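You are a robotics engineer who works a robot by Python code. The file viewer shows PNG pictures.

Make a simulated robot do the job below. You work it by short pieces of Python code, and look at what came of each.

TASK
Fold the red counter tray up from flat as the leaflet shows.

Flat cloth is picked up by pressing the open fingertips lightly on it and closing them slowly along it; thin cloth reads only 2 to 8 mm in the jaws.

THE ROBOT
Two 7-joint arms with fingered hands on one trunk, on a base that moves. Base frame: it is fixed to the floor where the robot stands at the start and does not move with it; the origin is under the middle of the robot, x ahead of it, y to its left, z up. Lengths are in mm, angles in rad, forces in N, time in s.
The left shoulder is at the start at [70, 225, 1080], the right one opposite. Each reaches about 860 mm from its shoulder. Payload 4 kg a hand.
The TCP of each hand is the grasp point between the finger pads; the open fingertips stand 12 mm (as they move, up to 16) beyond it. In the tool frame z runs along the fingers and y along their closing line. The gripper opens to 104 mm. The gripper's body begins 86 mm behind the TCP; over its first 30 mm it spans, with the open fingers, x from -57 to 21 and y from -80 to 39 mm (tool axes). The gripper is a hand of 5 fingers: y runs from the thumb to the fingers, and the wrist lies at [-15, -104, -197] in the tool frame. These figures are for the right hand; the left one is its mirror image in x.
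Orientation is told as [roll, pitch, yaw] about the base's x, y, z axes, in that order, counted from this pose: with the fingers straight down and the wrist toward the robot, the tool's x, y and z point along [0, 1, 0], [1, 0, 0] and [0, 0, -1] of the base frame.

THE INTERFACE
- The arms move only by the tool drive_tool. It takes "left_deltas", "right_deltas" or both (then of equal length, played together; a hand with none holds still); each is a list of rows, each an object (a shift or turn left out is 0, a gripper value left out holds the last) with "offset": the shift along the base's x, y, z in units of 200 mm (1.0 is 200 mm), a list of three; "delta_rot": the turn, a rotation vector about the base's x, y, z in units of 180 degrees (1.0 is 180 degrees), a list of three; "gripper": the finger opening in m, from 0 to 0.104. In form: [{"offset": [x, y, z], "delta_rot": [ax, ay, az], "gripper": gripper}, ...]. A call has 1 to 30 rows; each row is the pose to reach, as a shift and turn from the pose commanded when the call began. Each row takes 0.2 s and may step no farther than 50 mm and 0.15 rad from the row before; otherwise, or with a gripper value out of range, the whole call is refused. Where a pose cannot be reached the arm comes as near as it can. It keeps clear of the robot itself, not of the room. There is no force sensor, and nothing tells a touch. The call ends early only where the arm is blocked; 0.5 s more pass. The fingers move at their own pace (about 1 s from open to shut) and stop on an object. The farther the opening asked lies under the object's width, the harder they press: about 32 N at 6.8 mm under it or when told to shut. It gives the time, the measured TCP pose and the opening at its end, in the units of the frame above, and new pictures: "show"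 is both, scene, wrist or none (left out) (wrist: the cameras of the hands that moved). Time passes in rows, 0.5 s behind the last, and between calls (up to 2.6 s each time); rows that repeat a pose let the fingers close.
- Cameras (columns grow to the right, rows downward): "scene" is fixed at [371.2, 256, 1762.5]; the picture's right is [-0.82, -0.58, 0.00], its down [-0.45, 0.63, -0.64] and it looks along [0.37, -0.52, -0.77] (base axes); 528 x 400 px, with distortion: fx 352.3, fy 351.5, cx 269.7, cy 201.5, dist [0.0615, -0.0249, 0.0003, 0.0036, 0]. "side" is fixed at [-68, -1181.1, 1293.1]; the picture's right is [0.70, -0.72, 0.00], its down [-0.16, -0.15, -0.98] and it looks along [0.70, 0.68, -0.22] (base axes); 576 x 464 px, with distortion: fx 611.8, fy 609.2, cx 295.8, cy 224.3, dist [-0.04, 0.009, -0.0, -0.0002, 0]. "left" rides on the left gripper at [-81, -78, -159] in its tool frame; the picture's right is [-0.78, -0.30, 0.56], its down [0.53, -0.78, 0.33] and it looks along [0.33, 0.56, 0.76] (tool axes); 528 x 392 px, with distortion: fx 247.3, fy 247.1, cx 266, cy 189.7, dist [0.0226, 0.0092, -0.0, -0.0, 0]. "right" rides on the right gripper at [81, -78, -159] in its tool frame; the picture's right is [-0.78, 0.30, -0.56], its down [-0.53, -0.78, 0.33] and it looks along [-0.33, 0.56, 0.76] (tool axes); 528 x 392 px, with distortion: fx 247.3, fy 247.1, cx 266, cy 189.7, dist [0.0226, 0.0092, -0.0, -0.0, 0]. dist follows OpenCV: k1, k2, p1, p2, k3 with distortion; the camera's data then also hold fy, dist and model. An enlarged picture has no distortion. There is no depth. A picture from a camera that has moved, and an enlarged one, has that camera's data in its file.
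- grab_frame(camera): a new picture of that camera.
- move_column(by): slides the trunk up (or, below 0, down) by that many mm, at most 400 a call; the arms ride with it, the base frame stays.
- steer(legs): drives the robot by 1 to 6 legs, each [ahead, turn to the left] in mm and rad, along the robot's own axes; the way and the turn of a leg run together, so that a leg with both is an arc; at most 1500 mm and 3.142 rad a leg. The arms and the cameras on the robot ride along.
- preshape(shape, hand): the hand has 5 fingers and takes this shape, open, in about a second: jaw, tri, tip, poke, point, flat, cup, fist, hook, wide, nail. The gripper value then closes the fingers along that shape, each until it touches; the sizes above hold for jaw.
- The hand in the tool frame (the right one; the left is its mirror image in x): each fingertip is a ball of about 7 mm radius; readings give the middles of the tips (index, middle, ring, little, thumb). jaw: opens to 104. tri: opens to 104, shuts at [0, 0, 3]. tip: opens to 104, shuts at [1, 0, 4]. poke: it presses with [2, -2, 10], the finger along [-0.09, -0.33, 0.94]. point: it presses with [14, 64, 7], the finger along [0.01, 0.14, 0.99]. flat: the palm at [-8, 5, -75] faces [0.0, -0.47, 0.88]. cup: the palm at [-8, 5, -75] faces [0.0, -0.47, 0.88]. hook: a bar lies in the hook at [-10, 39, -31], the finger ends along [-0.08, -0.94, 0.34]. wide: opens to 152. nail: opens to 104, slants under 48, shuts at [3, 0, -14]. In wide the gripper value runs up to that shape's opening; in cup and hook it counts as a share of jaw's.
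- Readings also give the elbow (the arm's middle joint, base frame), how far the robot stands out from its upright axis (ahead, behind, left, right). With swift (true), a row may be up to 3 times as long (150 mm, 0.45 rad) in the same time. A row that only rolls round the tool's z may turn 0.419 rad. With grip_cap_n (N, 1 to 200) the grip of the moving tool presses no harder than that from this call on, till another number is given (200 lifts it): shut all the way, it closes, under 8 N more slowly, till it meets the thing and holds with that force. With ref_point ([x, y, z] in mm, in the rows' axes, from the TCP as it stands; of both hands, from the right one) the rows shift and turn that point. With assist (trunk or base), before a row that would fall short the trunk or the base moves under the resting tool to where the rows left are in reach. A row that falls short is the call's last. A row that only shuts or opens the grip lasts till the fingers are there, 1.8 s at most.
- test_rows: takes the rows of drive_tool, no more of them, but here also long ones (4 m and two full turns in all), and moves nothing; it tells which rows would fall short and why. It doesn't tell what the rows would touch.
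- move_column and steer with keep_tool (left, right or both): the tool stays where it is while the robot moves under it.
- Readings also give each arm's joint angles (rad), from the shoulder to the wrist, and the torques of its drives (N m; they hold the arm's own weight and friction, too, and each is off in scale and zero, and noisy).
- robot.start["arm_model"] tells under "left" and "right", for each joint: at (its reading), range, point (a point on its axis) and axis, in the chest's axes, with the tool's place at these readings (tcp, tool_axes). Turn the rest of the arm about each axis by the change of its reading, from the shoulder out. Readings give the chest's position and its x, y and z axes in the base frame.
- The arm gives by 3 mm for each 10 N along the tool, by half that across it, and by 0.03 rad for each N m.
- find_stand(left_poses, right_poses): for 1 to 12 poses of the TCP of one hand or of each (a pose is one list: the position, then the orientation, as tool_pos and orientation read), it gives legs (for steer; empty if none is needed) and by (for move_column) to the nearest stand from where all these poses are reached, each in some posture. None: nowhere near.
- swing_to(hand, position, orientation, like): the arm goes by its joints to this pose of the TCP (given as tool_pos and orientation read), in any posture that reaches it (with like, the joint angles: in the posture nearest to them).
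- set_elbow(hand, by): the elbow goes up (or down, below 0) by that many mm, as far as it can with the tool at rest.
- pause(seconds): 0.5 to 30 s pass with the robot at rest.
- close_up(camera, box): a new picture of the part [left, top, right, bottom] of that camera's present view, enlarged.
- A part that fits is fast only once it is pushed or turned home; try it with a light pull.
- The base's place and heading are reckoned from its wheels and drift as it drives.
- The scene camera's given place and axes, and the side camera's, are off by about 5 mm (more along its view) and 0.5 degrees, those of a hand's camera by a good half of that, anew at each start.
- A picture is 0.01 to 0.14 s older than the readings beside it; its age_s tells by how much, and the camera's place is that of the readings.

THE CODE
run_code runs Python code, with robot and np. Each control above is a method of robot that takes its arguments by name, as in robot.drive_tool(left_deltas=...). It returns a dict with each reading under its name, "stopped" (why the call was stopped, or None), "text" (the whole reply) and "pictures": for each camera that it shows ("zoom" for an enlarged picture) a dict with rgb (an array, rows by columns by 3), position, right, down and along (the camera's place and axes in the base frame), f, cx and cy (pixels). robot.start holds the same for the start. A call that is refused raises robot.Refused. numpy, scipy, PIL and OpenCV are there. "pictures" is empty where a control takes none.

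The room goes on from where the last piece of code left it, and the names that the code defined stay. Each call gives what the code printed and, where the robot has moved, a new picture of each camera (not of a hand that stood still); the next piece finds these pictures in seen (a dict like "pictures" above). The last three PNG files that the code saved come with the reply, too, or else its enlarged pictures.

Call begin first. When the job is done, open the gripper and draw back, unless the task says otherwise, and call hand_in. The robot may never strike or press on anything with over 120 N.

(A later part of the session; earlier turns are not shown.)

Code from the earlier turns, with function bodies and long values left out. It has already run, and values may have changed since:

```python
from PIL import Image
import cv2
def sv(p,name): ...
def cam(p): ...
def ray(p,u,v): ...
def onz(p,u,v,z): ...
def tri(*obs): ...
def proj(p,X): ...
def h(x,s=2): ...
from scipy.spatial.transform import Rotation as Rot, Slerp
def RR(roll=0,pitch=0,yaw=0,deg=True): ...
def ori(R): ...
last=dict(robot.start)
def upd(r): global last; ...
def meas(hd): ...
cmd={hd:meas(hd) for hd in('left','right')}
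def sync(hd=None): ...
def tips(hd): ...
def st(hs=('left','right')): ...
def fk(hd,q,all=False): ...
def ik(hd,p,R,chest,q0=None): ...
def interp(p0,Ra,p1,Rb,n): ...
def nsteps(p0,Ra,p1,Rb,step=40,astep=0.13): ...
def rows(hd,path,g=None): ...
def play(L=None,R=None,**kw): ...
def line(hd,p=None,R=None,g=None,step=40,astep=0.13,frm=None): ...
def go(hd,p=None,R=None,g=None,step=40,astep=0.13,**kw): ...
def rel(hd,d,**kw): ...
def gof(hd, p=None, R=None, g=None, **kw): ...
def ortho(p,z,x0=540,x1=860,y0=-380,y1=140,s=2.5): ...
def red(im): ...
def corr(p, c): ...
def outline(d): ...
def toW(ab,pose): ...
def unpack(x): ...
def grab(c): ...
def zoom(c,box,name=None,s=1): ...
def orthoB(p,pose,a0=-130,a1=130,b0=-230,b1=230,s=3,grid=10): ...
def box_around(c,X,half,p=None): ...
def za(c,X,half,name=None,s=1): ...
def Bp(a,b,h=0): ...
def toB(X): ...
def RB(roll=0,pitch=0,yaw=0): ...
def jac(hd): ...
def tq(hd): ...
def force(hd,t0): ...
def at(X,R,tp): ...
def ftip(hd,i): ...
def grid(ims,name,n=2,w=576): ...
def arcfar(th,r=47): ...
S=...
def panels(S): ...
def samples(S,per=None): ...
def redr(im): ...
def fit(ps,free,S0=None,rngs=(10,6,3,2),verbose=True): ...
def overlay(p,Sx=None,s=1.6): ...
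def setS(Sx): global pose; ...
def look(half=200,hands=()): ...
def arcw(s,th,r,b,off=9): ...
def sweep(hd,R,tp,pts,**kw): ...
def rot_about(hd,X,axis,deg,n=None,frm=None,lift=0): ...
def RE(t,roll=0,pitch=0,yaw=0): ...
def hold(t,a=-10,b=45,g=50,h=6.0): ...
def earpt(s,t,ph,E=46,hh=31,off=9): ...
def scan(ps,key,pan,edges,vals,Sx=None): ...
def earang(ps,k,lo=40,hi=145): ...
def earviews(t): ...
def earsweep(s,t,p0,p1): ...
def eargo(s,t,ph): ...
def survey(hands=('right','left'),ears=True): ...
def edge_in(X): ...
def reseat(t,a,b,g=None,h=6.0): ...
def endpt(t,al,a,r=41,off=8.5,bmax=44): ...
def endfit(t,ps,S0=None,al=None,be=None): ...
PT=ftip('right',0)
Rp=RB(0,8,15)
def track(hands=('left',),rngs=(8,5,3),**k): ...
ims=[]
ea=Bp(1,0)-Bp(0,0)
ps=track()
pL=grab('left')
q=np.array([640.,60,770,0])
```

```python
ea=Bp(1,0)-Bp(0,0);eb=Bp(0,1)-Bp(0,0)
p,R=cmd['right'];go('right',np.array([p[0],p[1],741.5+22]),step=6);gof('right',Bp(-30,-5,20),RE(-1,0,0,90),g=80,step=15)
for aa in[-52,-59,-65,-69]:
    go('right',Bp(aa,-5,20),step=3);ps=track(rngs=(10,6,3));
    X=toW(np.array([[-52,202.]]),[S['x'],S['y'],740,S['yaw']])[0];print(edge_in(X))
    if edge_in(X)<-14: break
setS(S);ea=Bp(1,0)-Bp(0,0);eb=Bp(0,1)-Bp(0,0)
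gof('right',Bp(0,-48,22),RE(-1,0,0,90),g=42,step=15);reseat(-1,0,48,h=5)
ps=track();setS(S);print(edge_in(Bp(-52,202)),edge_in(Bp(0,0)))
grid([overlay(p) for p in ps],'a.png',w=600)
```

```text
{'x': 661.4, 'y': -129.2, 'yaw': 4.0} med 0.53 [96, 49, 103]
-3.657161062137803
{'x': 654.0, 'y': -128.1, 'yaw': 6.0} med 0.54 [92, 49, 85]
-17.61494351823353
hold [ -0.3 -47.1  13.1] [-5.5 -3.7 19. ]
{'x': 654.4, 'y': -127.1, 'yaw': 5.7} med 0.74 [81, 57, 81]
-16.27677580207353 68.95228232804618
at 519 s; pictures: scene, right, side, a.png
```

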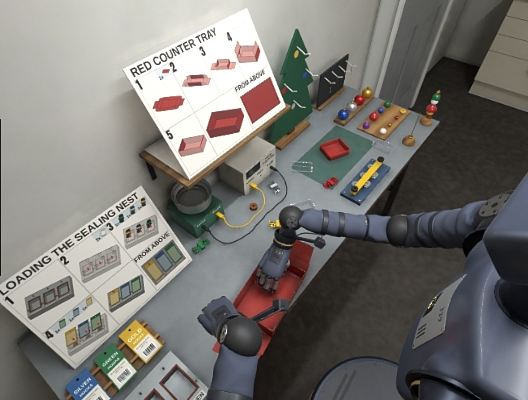

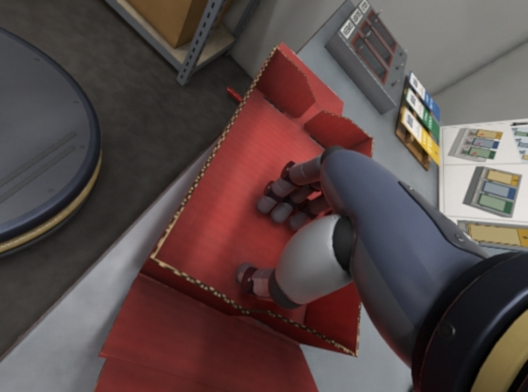

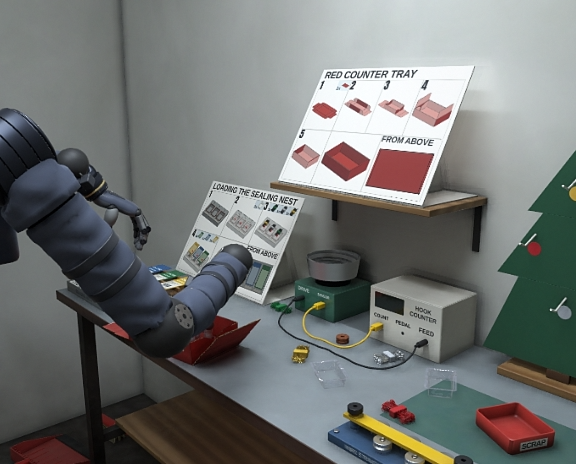

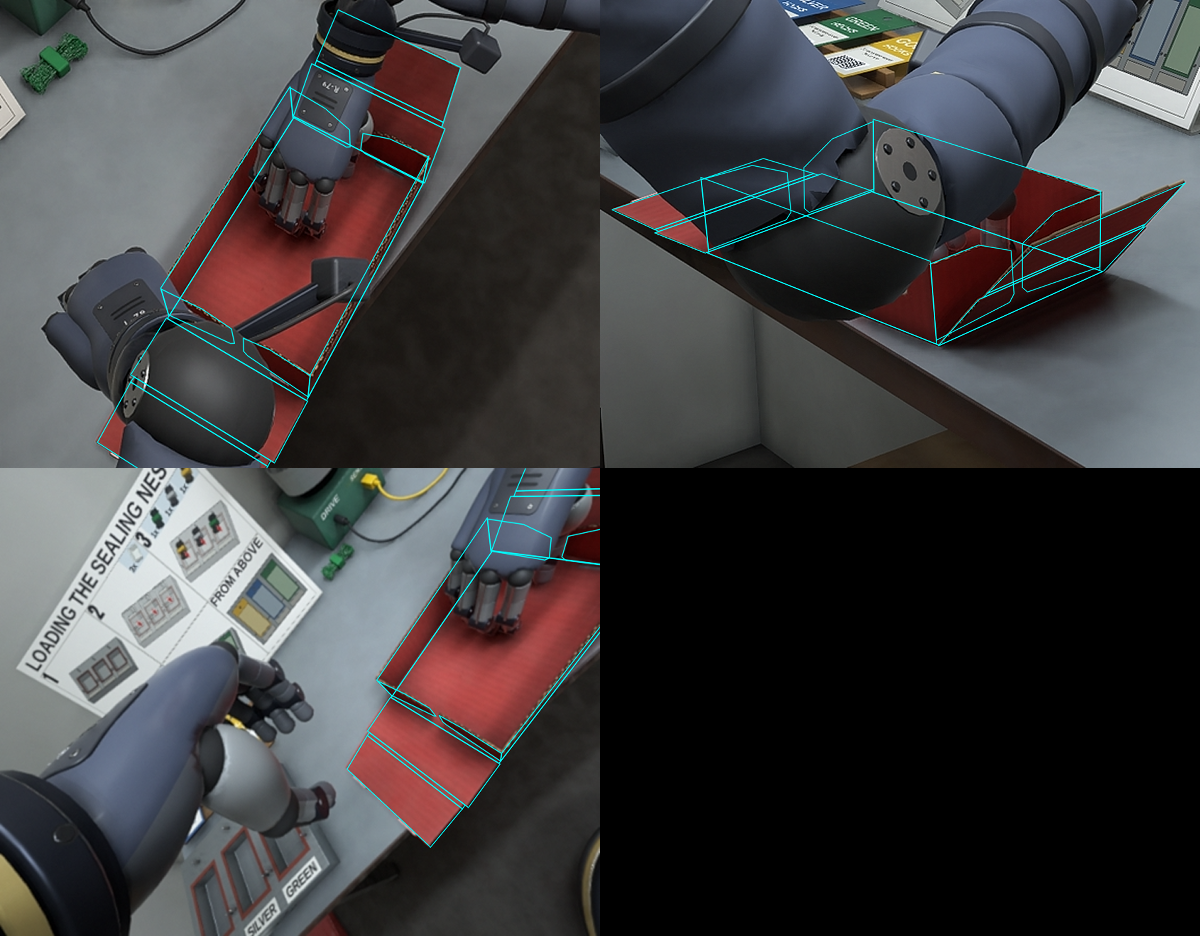

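```python
go('right',cmd['right'][0]+[0,0,1.5])
upd(robot.preshape(shape='nail',hand='left'));go('left',g=40);TL=ftip('left',4);print(last['left_fingertips'])
Rl=RE(1,0,-30,78)
go('left',at(Bp(-62,242,110),Rl,TL),Rl);gof('left',at(Bp(-60,238,30),Rl,TL),Rl);t0=tq('left')
gof('left',at(Bp(-58,238,-10.5),Rl,TL),Rl,step=8);print(force('left',t0))
gof('left',at(Bp(-52,203,-10.5),Rl,TL),Rl,step=6);print(toB(tips('left')),force('left',t0))
ims=[za('left',Bp(-50,190,0),70)['rgb']]
sweep('left',Rl,TL,[endpt(1,al,-51+max(0,al-8)*.6,bmax=14) for al in [0,4,8,12,16,20,24]],step=5);print(toB(tips('left'))[4],force('left',t0))
ims+=[za('left',Bp(-50,170,30),80)['rgb'],za('scene',Bp(0,150,30),100)['rgb'],za('right',Bp(0,150,30),100)['rgb']]
grid(ims,'a.png',w=700)
```

```text
[[-2.5, 25.2, -14.8], [8.8, -3.2, -48.3], [25.0, -6.9, -56.0], [35.3, -7.7, -61.8], [-1.0, -25.6, -16.7]]
[0.6 0.5 0.5]
[[-42.7 157.6  13.2]
 [-41.5 202.2  26.8]
 [-27.1 212.4  32.6]
 [-15.9 218.4  36.3]
 [-51.6 204.9 -13.3]] [-1.4  2.4  1.1]
[-41.8 195.9  32.1] [-2.6  2.8  0. ]
at 536 s; pictures: scene, left, side, a.png
```

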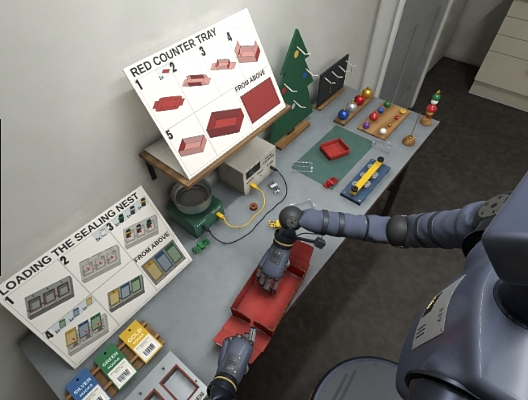

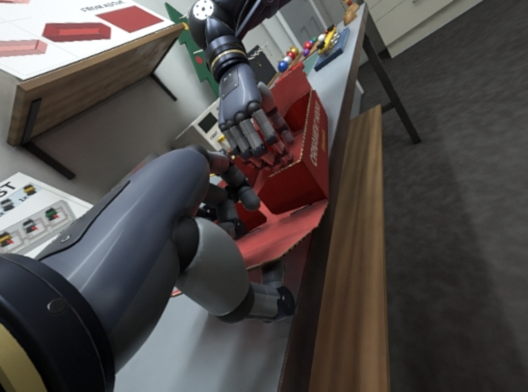

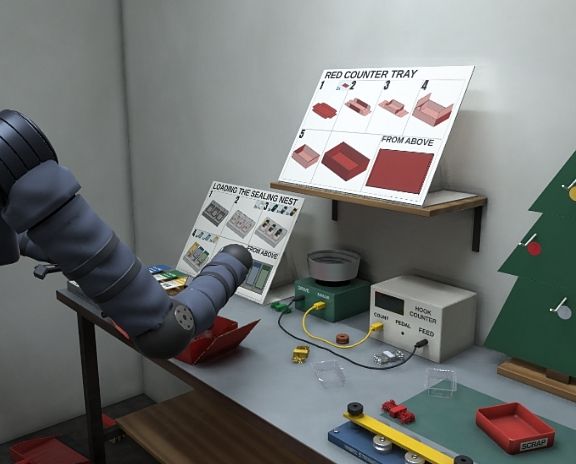

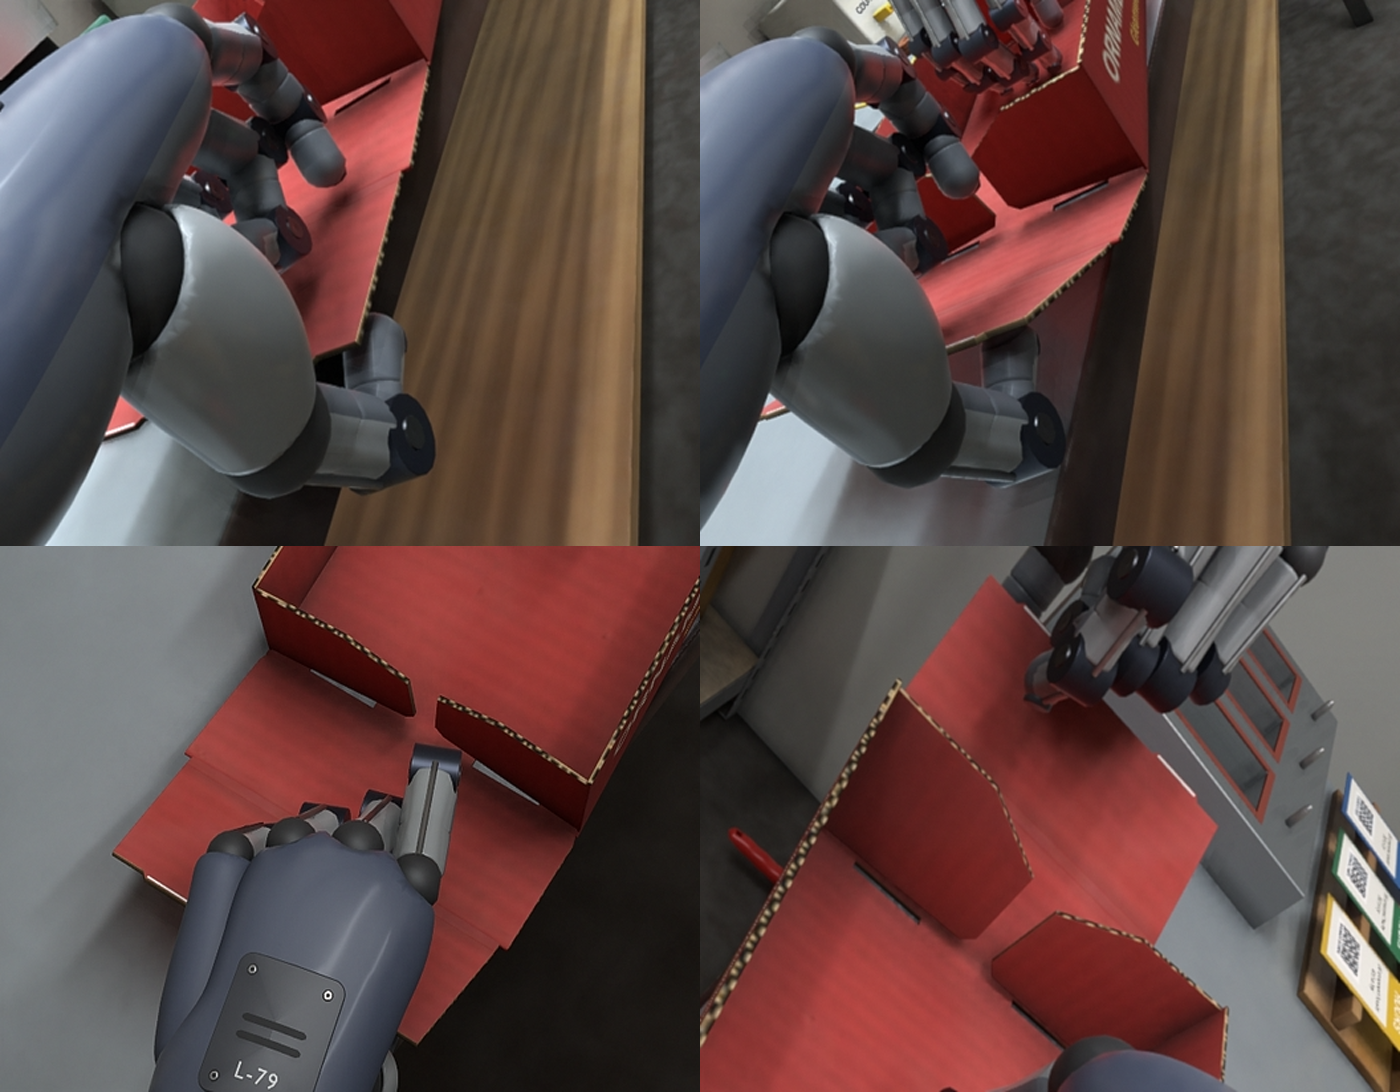

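```python
sweep('left',Rl,TL,[endpt(1,al,-39,r=38,bmax=14) for al in [30,36,42,48,54,60,66,72,78,84,90]],step=5);print(toB(tips('left'))[4],force('left',t0))
ps=[za('scene',Bp(0,110,50),100),za('right',Bp(0,110,50),100),za('left',Bp(-30,110,50),100)]
Sx=endfit(1,ps,al=(75,100),be=(0,50));i1=[overlay(p,Sx) for p in ps]
sweep('left',Rl,TL,[endpt(1,al,-39,r=38,bmax=5) for al in [85,75,65,55,45,38]]+[Bp(-39,225,75),Bp(-39,240,140)],step=10)
ps=[za('scene',Bp(0,130,40),100),za('right',Bp(0,130,40),100),za('left',Bp(-30,130,50),100)]
Sx=endfit(1,ps,al=(30,80),be=(-10,30));S.update(Sx)
grid(i1+[overlay(p,Sx) for p in ps],'a.png',n=3,w=560)
```

```text
[-40.9 106.3  87.8] [-6.8 11.2  1. ]
end L wall 87.0 flap 20.0
end L wall 50.0 flap -6.0
at 547 s; pictures: scene, left, side, a.png
```

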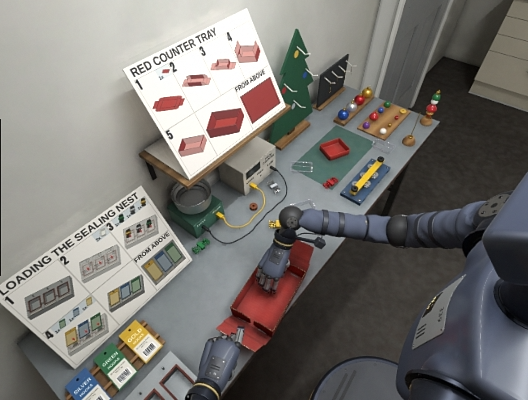

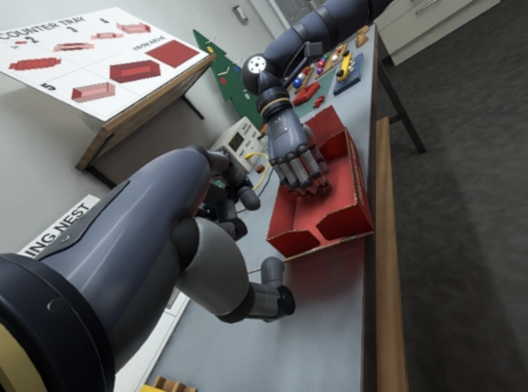

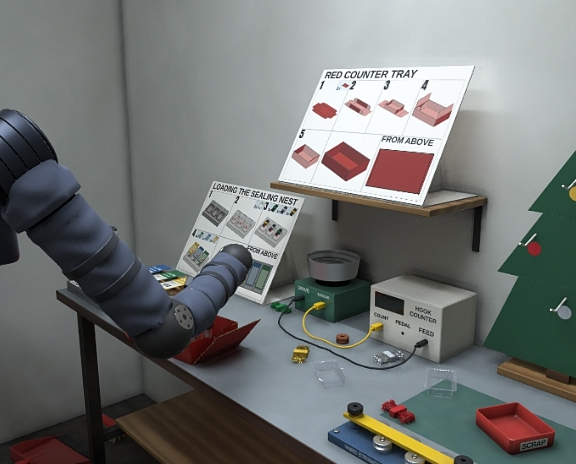

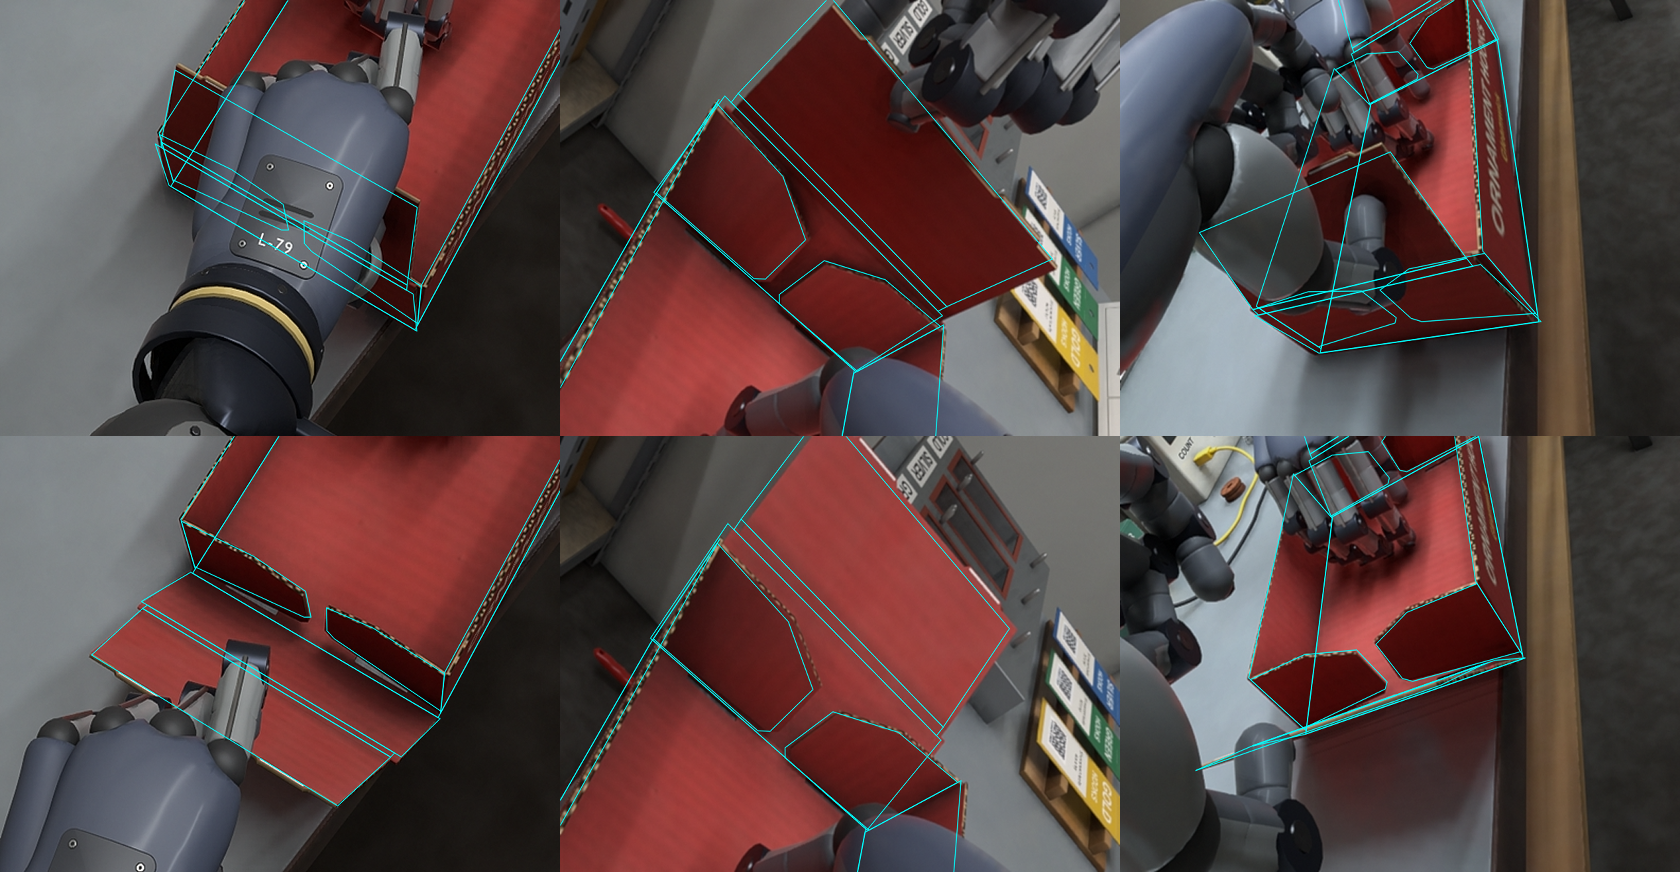

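```python
go('right',cmd['right'][0]+[0,0,16],step=4);rel('right',[0,0,130],step=15);go('right',Bp(20,-200,170),RE(-1,0,0,75))
ps=track(hands=('right',));setS(S);ea=Bp(1,0)-Bp(0,0);eb=Bp(0,1)-Bp(0,0)
go('left',Bp(-120,170,170),RE(1,0,0,40));upd(robot.preshape(shape='point',hand='left'));PTl=ftip('left',0);Rp=RB(0,8,-8)
go('left',at(Bp(-110,38,150),Rp,PTl),Rp);gof('left',at(Bp(-92,38,22),Rp,PTl),Rp,step=15)
for aa in[-65,-50,-35,-22]:
    go('left',at(Bp(aa,38,22),Rp,PTl),step=3);ps=track(hands=('right',),rngs=(12,8,4,3),x=S['x']+10,yaw=S['yaw']-1.5)
setS(S);ea=Bp(1,0)-Bp(0,0);eb=Bp(0,1)-Bp(0,0)
rel('left',-30*ea,step=8);rel('left',[0,0,130]);go('left',Bp(-10,170,170),RE(1,0,0,75))
pz=survey();grid([overlay(p) for p in pz],'a.png',w=700)
```

```text
{'x': 654.3, 'y': -126.6, 'yaw': 5.8} med 0.85 [132, 72, 144]
{'x': 668.1, 'y': -129.0, 'yaw': 6.9} med 1.06 [13, 17, 25]
{'x': 678.2, 'y': -125.7, 'yaw': 8.6} med 1.2 [15, 21, 33]
{'x': 678.4, 'y': -123.1, 'yaw': 13.9} med 1.16 [51, 39, 79]
{'x': 686.2, 'y': -124.5, 'yaw': 11.8} med 1.07 [45, 40, 69]
{'x': 684.6, 'y': -120.4, 'yaw': 12.5} med 1.26 [56, 40, 66, 63]
t 571.8 {'x': 684.6, 'y': -120.4, 'z': 740.0, 'yaw': 12.5, 'rx': 0, 'ry': 0, 'F': 87.5, 'N': 84.0, 'eFL': 114.5, 'eFR': 71.0, 'eNL': 114.5, 'eNR': 72.5, 'L': 50.0, 'R': 48.0, 'L1': np.float64(-3.0), 'L2': np.float64(-3.0), 'R1': np.float64(-1.0), 'R2': np.float64(-1.0)}
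at 572 s; pictures: scene, right, left, side, a.png
```

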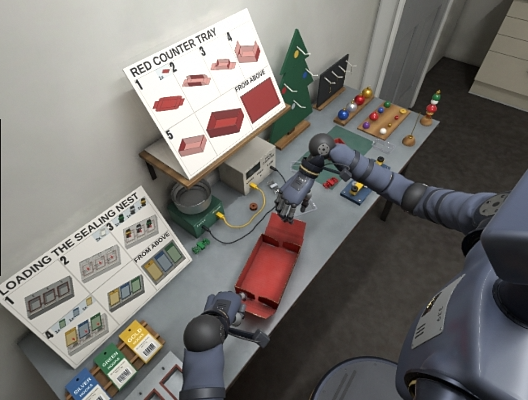

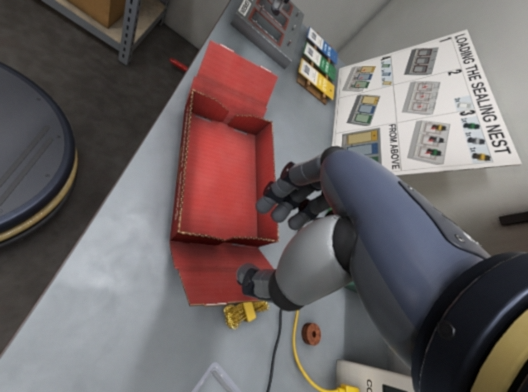

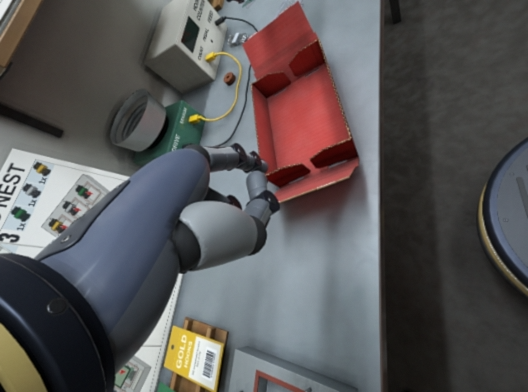

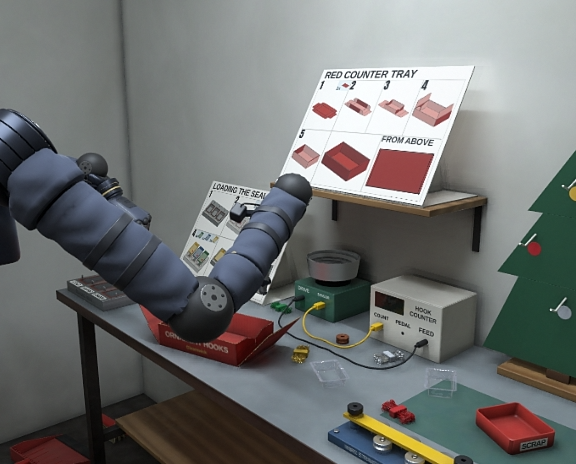

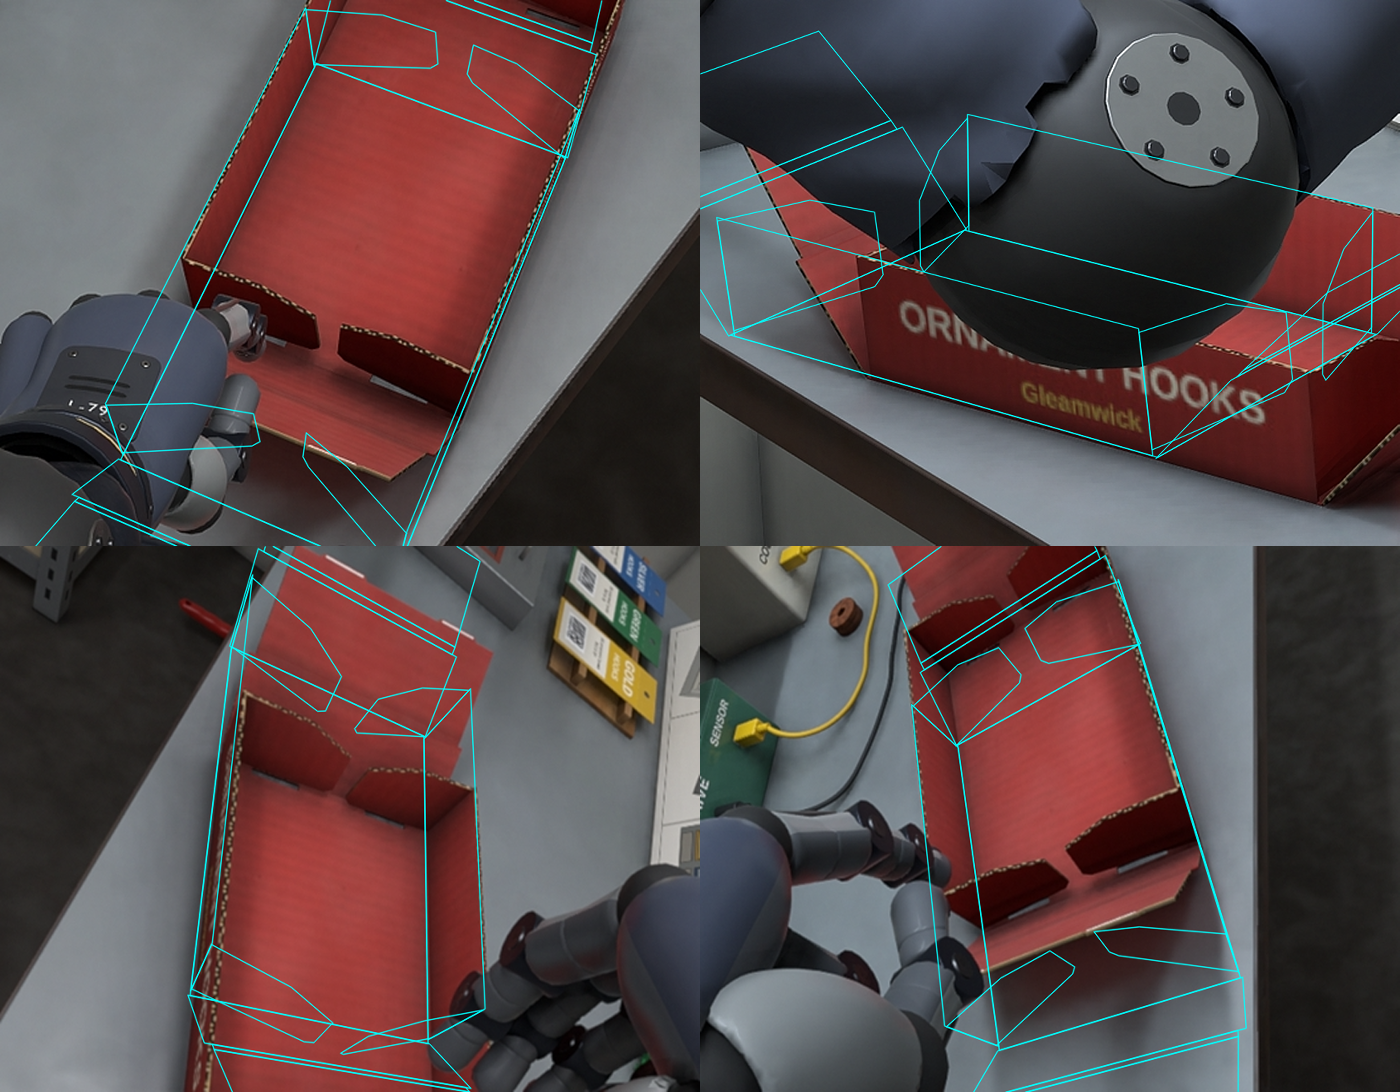

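```python
import os,glob
fs=sorted(glob.glob('*.png'),key=os.path.getmtime);print(fs[-70:])
```

```text
['c.png', 'b.png', 'a.png']
at 572 s; pictures: none, as the robot has not moved
```

```python
S.update(x=702,y=-190,yaw=12.5,F=87.5,N=86,eFL=94,eFR=93,eNL=93,eNR=91,L=48,R=48,L1=0,L2=0,R1=0,R2=0);setS(S)
ps=track(hands=('right','left'),rngs=(20,12,8,4,3));setS(S)
pz=survey();grid([overlay(p) for p in pz],'a.png',w=700)
now=grab('scene')['rgb'];old=robot.start['pictures']['scene']['rgb']
Image.fromarray(np.hstack([cv2.resize(i[150:330,170:350],None,fx=4,fy=4,interpolation=cv2.INTER_CUBIC) for i in(old,now)])).save('b.png');st()
```

```text
{'x': 701.1, 'y': -190.7, 'yaw': 13.0} med 1.13 [125, 94, 131, 129]
{'x': 701.1, 'y': -190.7, 'yaw': 12.9} med 1.15 [123, 93, 133, 129]
t 571.8 {'x': 701.1, 'y': -190.7, 'z': 740.0, 'yaw': 12.9, 'rx': 0, 'ry': 0, 'F': 88.5, 'N': 85.0, 'eFL': 93.5, 'eFR': 92.5, 'eNL': 91.5, 'eNR': 86.0, 'L': 48, 'R': 48, 'L1': 0, 'L2': 0, 'R1': 0, 'R2': 0}
left pos [640.6  41.4 911.1] err [-1.1  1.6 -0.4] ori [  0.    0.1 -63.2] open 0.0 point q [0.822, 0.946, -0.937, 1.995, 1.339, -1.1, -0.244]
right pos [ 694.7 -324.3  910.3] err [ 0.7 -0.1 -1.2] ori [-0.1 -0.3 80.3] open 43.3 jaw q [0.625, 0.576, -0.339, 1.625, 1.306, -1.651, -0.897]
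at 572 s; pictures: a.png, b.png
```

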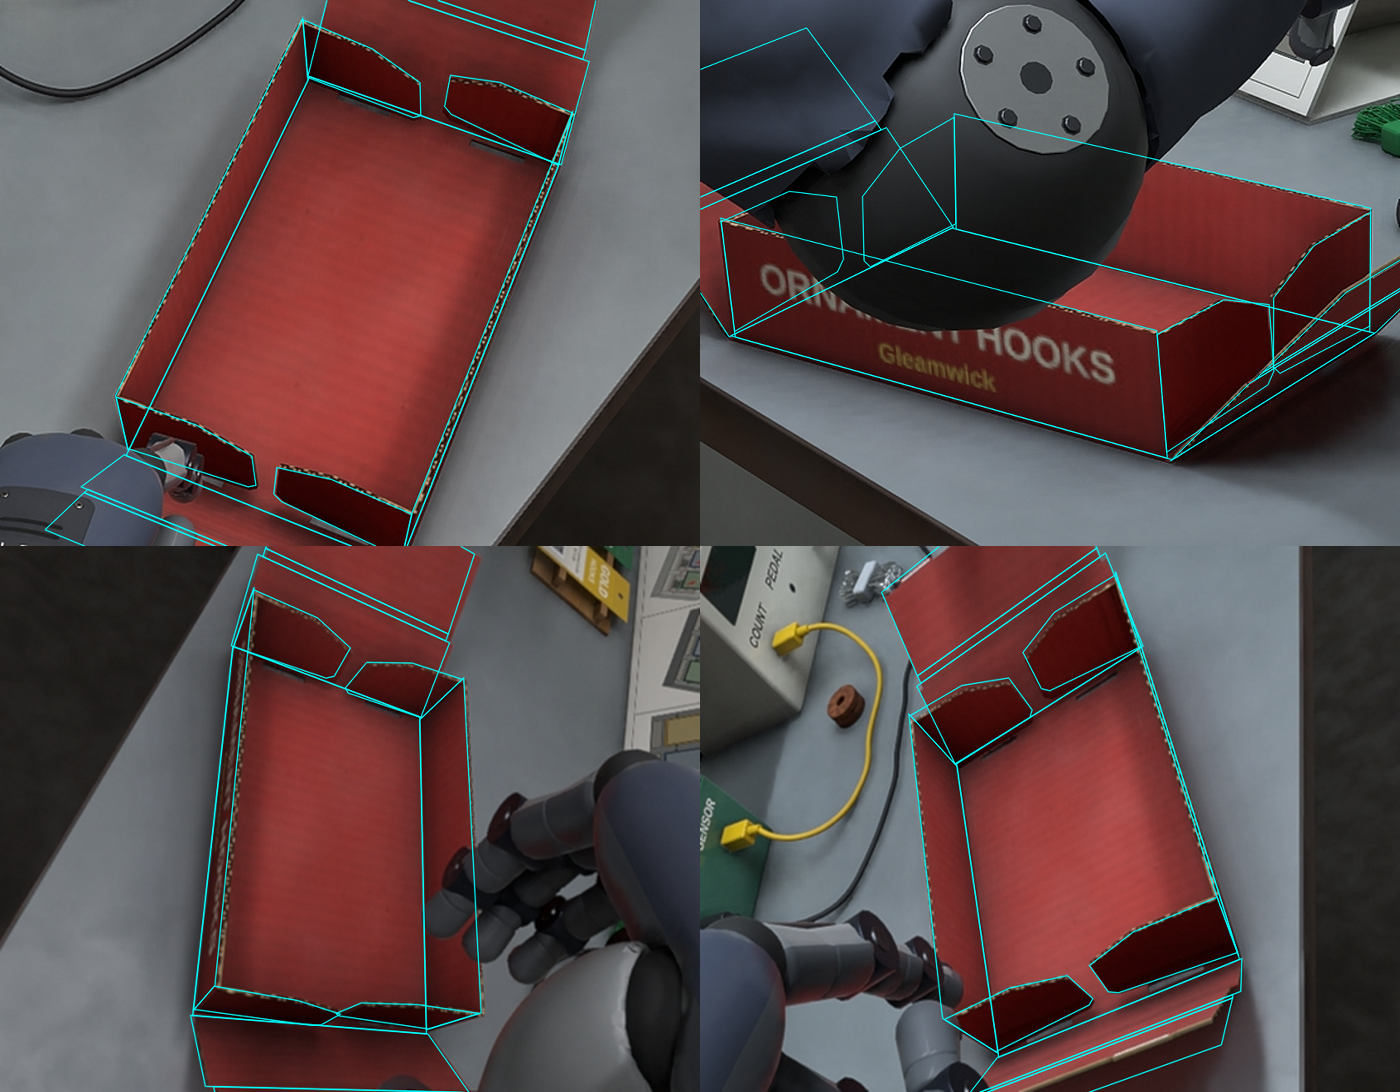

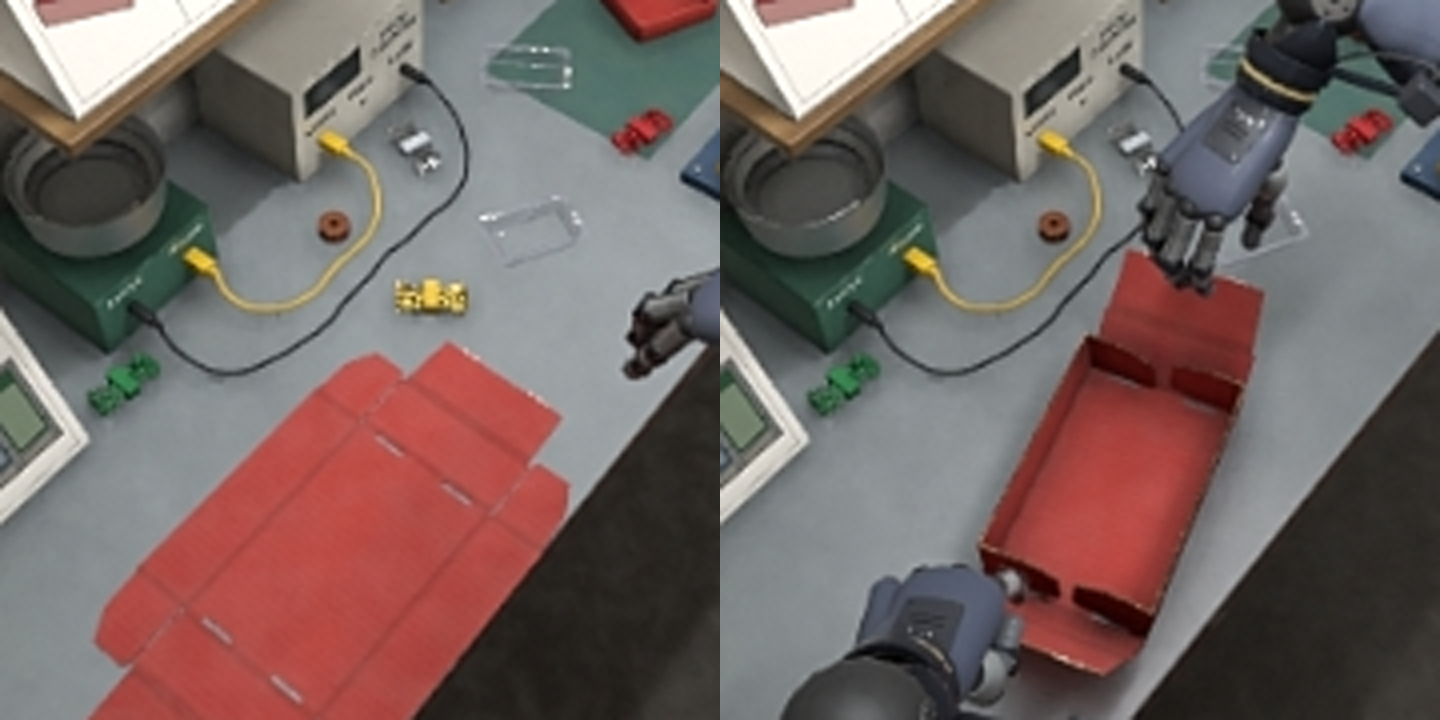

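```python
class Halt(Exception): pass
def play(L=None,R=None,tol=12,**kw):
    n=max(len(L or []),len(R or []))
    ps={k:list(v)+[v[-1]]*(n-len(v)) for k,v in(('left',L),('right',R)) if v}
    for i in range(0,n,30):
        a={k+'_deltas':rows(k,v[i:i+30]) for k,v in ps.items()}
        r=upd(robot.drive_tool(**a,**kw))
        extra=[l for l in r['text'].split('\n') if l.split(':')[0] not in robot.start and 'joints allow' not in l]
        if extra: print('NOTE',extra)
        bad=bool(r['stopped'])
        for k,v in ps.items():
            cmd[k]=(np.array(v[i:i+30][-1][0],float),v[i:i+30][-1][1]);m,Rm=meas(k)
            if np.linalg.norm(m-cmd[k][0])>tol or Rot.from_matrix(Rm@cmd[k][1].T).magnitude()>0.08: bad=True;print(k,'off by',m-cmd[k][0])
        if bad:
            for k in ps: sync(k)
            print(r['text']);raise Halt(str(r['stopped']))
    return True
sync();ea=Bp(1,0)-Bp(0,0);eb=Bp(0,1)-Bp(0,0)
# the right hand, inside the tray and off the floor, pushes the far wall / ears
print(robot.test_rows(left_deltas=rows('left',[(np.array([1500.,0,900]),cmd['left'][1])]))['text'])
Rp=RE(-1,0,8,40);upd(robot.preshape(shape='point',hand='right'));PT=ftip('right',0)
go('right',at(Bp(-20,-30,170),Rp,PT),Rp,step=25,astep=.08);st()
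```

```text
left hand would fall short: row 1 (row 1: the arm is stretched; short by 595.0 mm and 0.0 rad; no clear posture reaches the last pose from here; with assist the robot looks for a place from which the rows are in reach)
left fingertips at the last pose, as now bent (base frame): [[1516.0, -64.0, 900.0], [1506.0, 9.0, 957.0], [1518.0, 19.0, 962.0], [1529.0, 24.0, 967.0], [1498.0, -37.0, 927.0]]
left pos [640.8  41.3 910.9] err [ 0.2 -0.1 -0.2] ori [ -0.1   0.3 -63.2] open 0.0 point q [0.824, 0.944, -0.935, 1.997, 1.337, -1.103, -0.241]
right pos [ 661.1 -283.1  921.1] err [-0.1  0.5  0.6] ori [ 0.4  8.  52.8] open 96.1 point q [0.569, 0.529, -0.403, 1.946, 0.958, -1.688, -0.216]
at 575 s; pictures: scene, right, side
```

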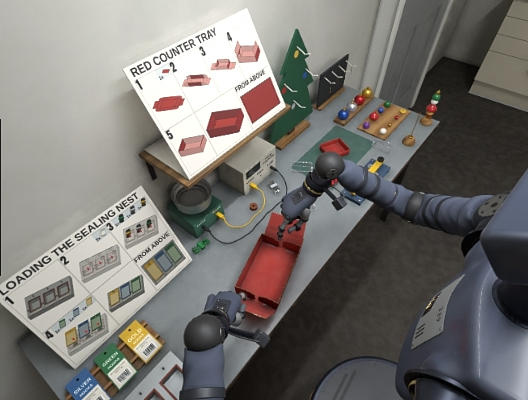

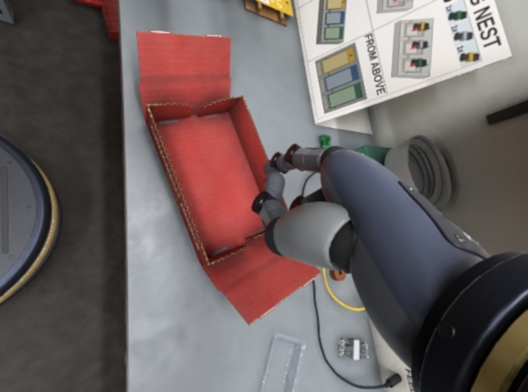

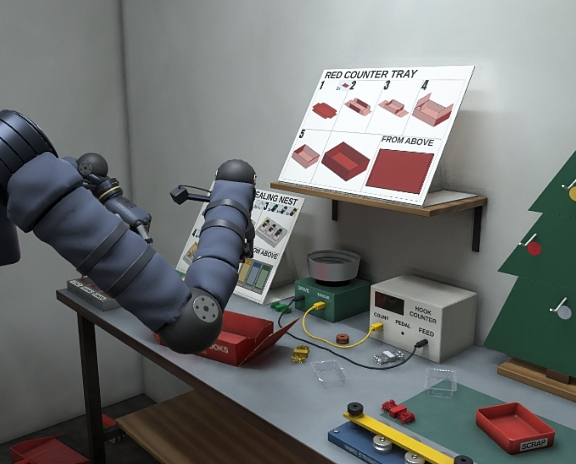

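```python
upd(robot.preshape(shape='jaw',hand='right'))
go('right',Bp(-68,10,140),RB(0,0,0),g=40,step=25,astep=.08);gof('right',Bp(-68.5,10,70));gof('right',Bp(-68.5,10,32),step=10)
go('right',g=12);go('right',g=0,grip_cap_n=6);go('right')
ps=track(hands=('left','right'),rngs=(14,8,4,3),yaw=S['yaw']-4);setS(S)
def carry(tx,ty,tyaw):
    p,R=cmd['right'];Q=Rot.from_euler('z',tyaw-S['yaw'],degrees=True).as_matrix();c0=np.array([S['x'],S['y'],p[2]]);c1=np.array([tx,ty,p[2]])
    go('right',c1+Q@(p-c0),Q@R,step=6,astep=.03)
    ps=track(hands=('left','right'),rngs=(14,8,4,3),x=tx,y=ty,yaw=tyaw);setS(S);return ps
S.update(x=S['x']);ps=carry(700,-120,-3)
grid([overlay(p) for p in ps],'a.png',w=600)
```

```text
{'x': 699.5, 'y': -195.2, 'yaw': 9.3} med 0.65 [89, 92, 85, 68]
{'x': 697.4, 'y': -121.8, 'yaw': -4.0} med 0.61 [69, 81, 65, 63]
at 589 s; pictures: scene, right, side, a.png
```

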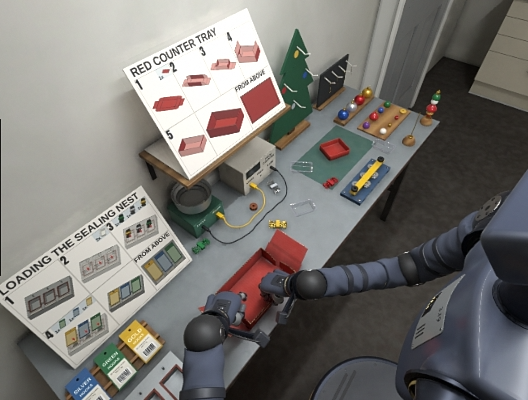

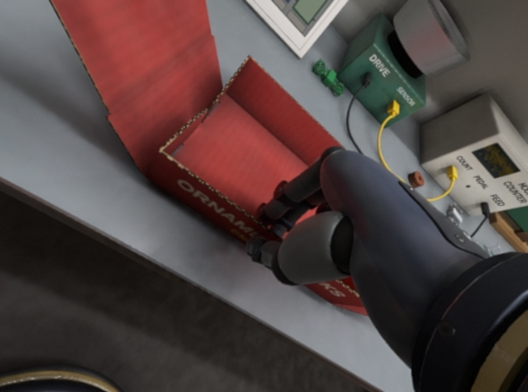

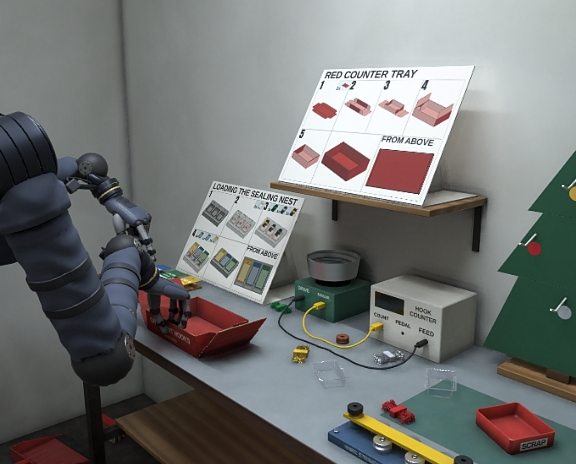

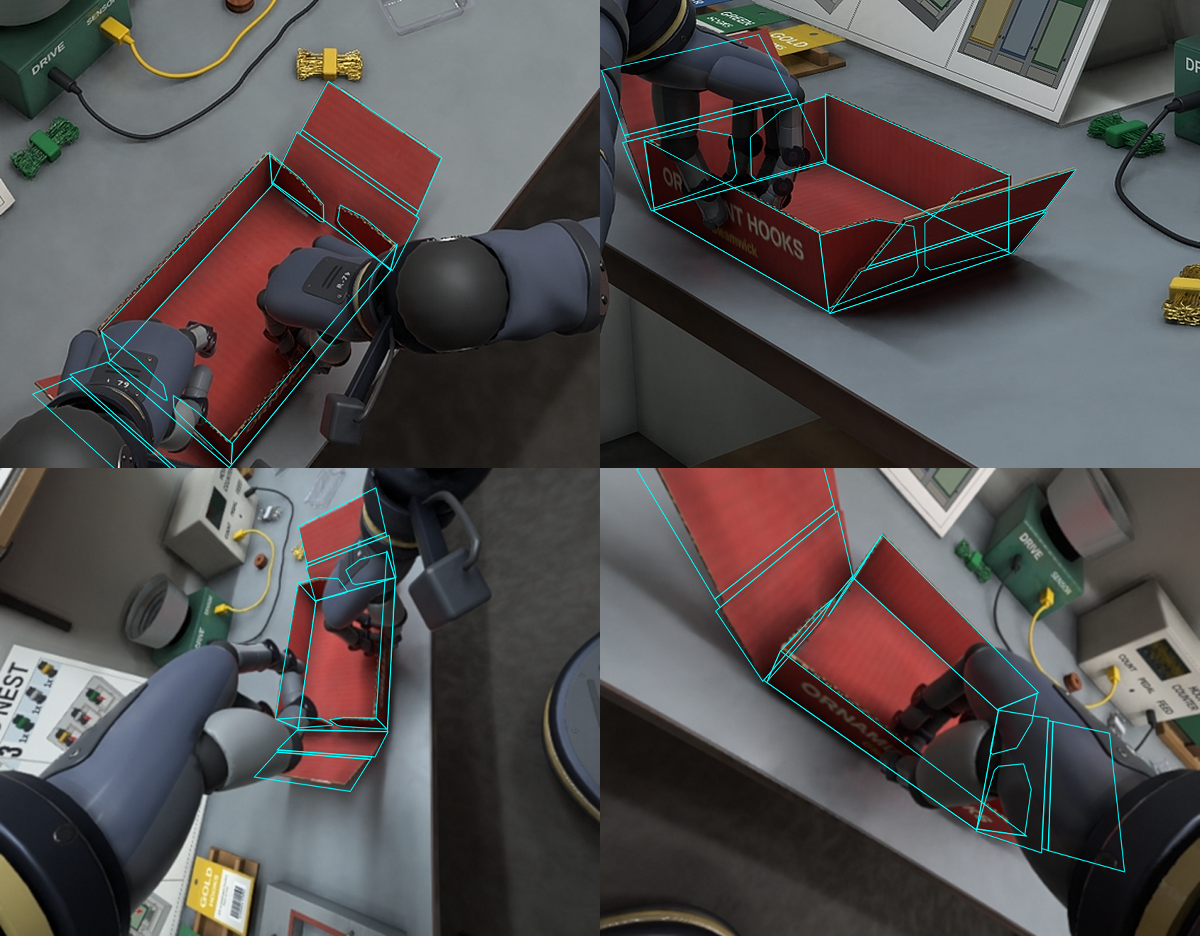

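```python
go('right',g=10);go('right',g=34,grip_cap_n=200);rel('right',[0,0,115],step=12)
go('right',Bp(-10,-200,170),RE(-1,0,0,80),step=25,astep=.08)
upd(robot.preshape(shape='jaw',hand='left'));go('left',Bp(0,150,170),RE(1,0,0,80),g=40,step=25,astep=.08)
ps=track(hands=('left','right'),rngs=(10,6,3));setS(S)
for t in(-1,1): S.update(endfit(t,[za('scene',Bp(0,t*130,40),100),za('left',Bp(0,t*130,40),100),za('right',Bp(0,t*130,40),100)],al=(40,65),be=(-8,12)))
pz=survey();grid([overlay(p) for p in pz],'a.png',w=700)
ea=Bp(1,0)-Bp(0,0);eb=Bp(0,1)-Bp(0,0)
# record the jaw's fingertip places by opening
JT={}
for g in[70,55,40,28,18,10]:
    go('right',g=g);JT[g]=np.array(last['right_fingertips']);print(g,last['right_opening'],JT[g].ravel())
```

```text
{'x': 699.7, 'y': -121.1, 'yaw': -4.4} med 0.66 [117, 75, 128, 135]
end R wall 48.0 flap 0.0
end L wall 50.0 flap 4.0
{'x': 699.5, 'y': -121.2, 'yaw': -4.3} med 0.72 [120, 75, 140, 139]
t 600.1 {'x': 699.5, 'y': -121.2, 'z': 740.0, 'yaw': -4.3, 'rx': 0, 'ry': 0, 'F': 88.0, 'N': 84.5, 'eFL': 93.0, 'eFR': 93.5, 'eNL': 92.5, 'eNR': 88.0, 'L': 50.0, 'R': 48.0, 'L1': np.float64(2.0), 'L2': np.float64(2.0), 'R1': np.float64(0.0), 'R2': np.float64(0.0)}
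70 68.4 [  6.2  42.9   4.2 -11.3  41.8   3.9 -27.7  43.5  -0.2 -42.5  44.4 -13.2
   0.3 -43.5   3. ]
55 54.1 [  6.5  34.9   3.8 -11.   33.3   3.9 -28.2  34.8   0.  -43.1  37.1 -12.1
   0.6 -34.4   3.5]
40 35.7 [  6.4  23.5   3.8 -11.3  25.5   3.8 -28.   27.8   0.2 -42.   30.8 -11.2
  -0.2 -21.8   1.7]
28 28.2 [  6.3  20.1   3.2 -11.6  22.4   3.6 -27.5  20.8  -0.2 -43.1  24.1 -12.6
  -0.3 -20.4   2.9]
18 17.7 [  5.7  15.2   3.3 -11.4  14.9   3.1 -28.1  16.3  -0.1 -42.8  18.9 -11.9
  -0.1 -13.3   2.9]
10 11.5 [  6.1  10.8   2.3 -11.6  12.    3.3 -27.7  12.2  -0.3 -42.6  13.6 -12.
  -0.2 -11.6   2.2]
at 606 s; pictures: scene, right, left, side, a.png
```

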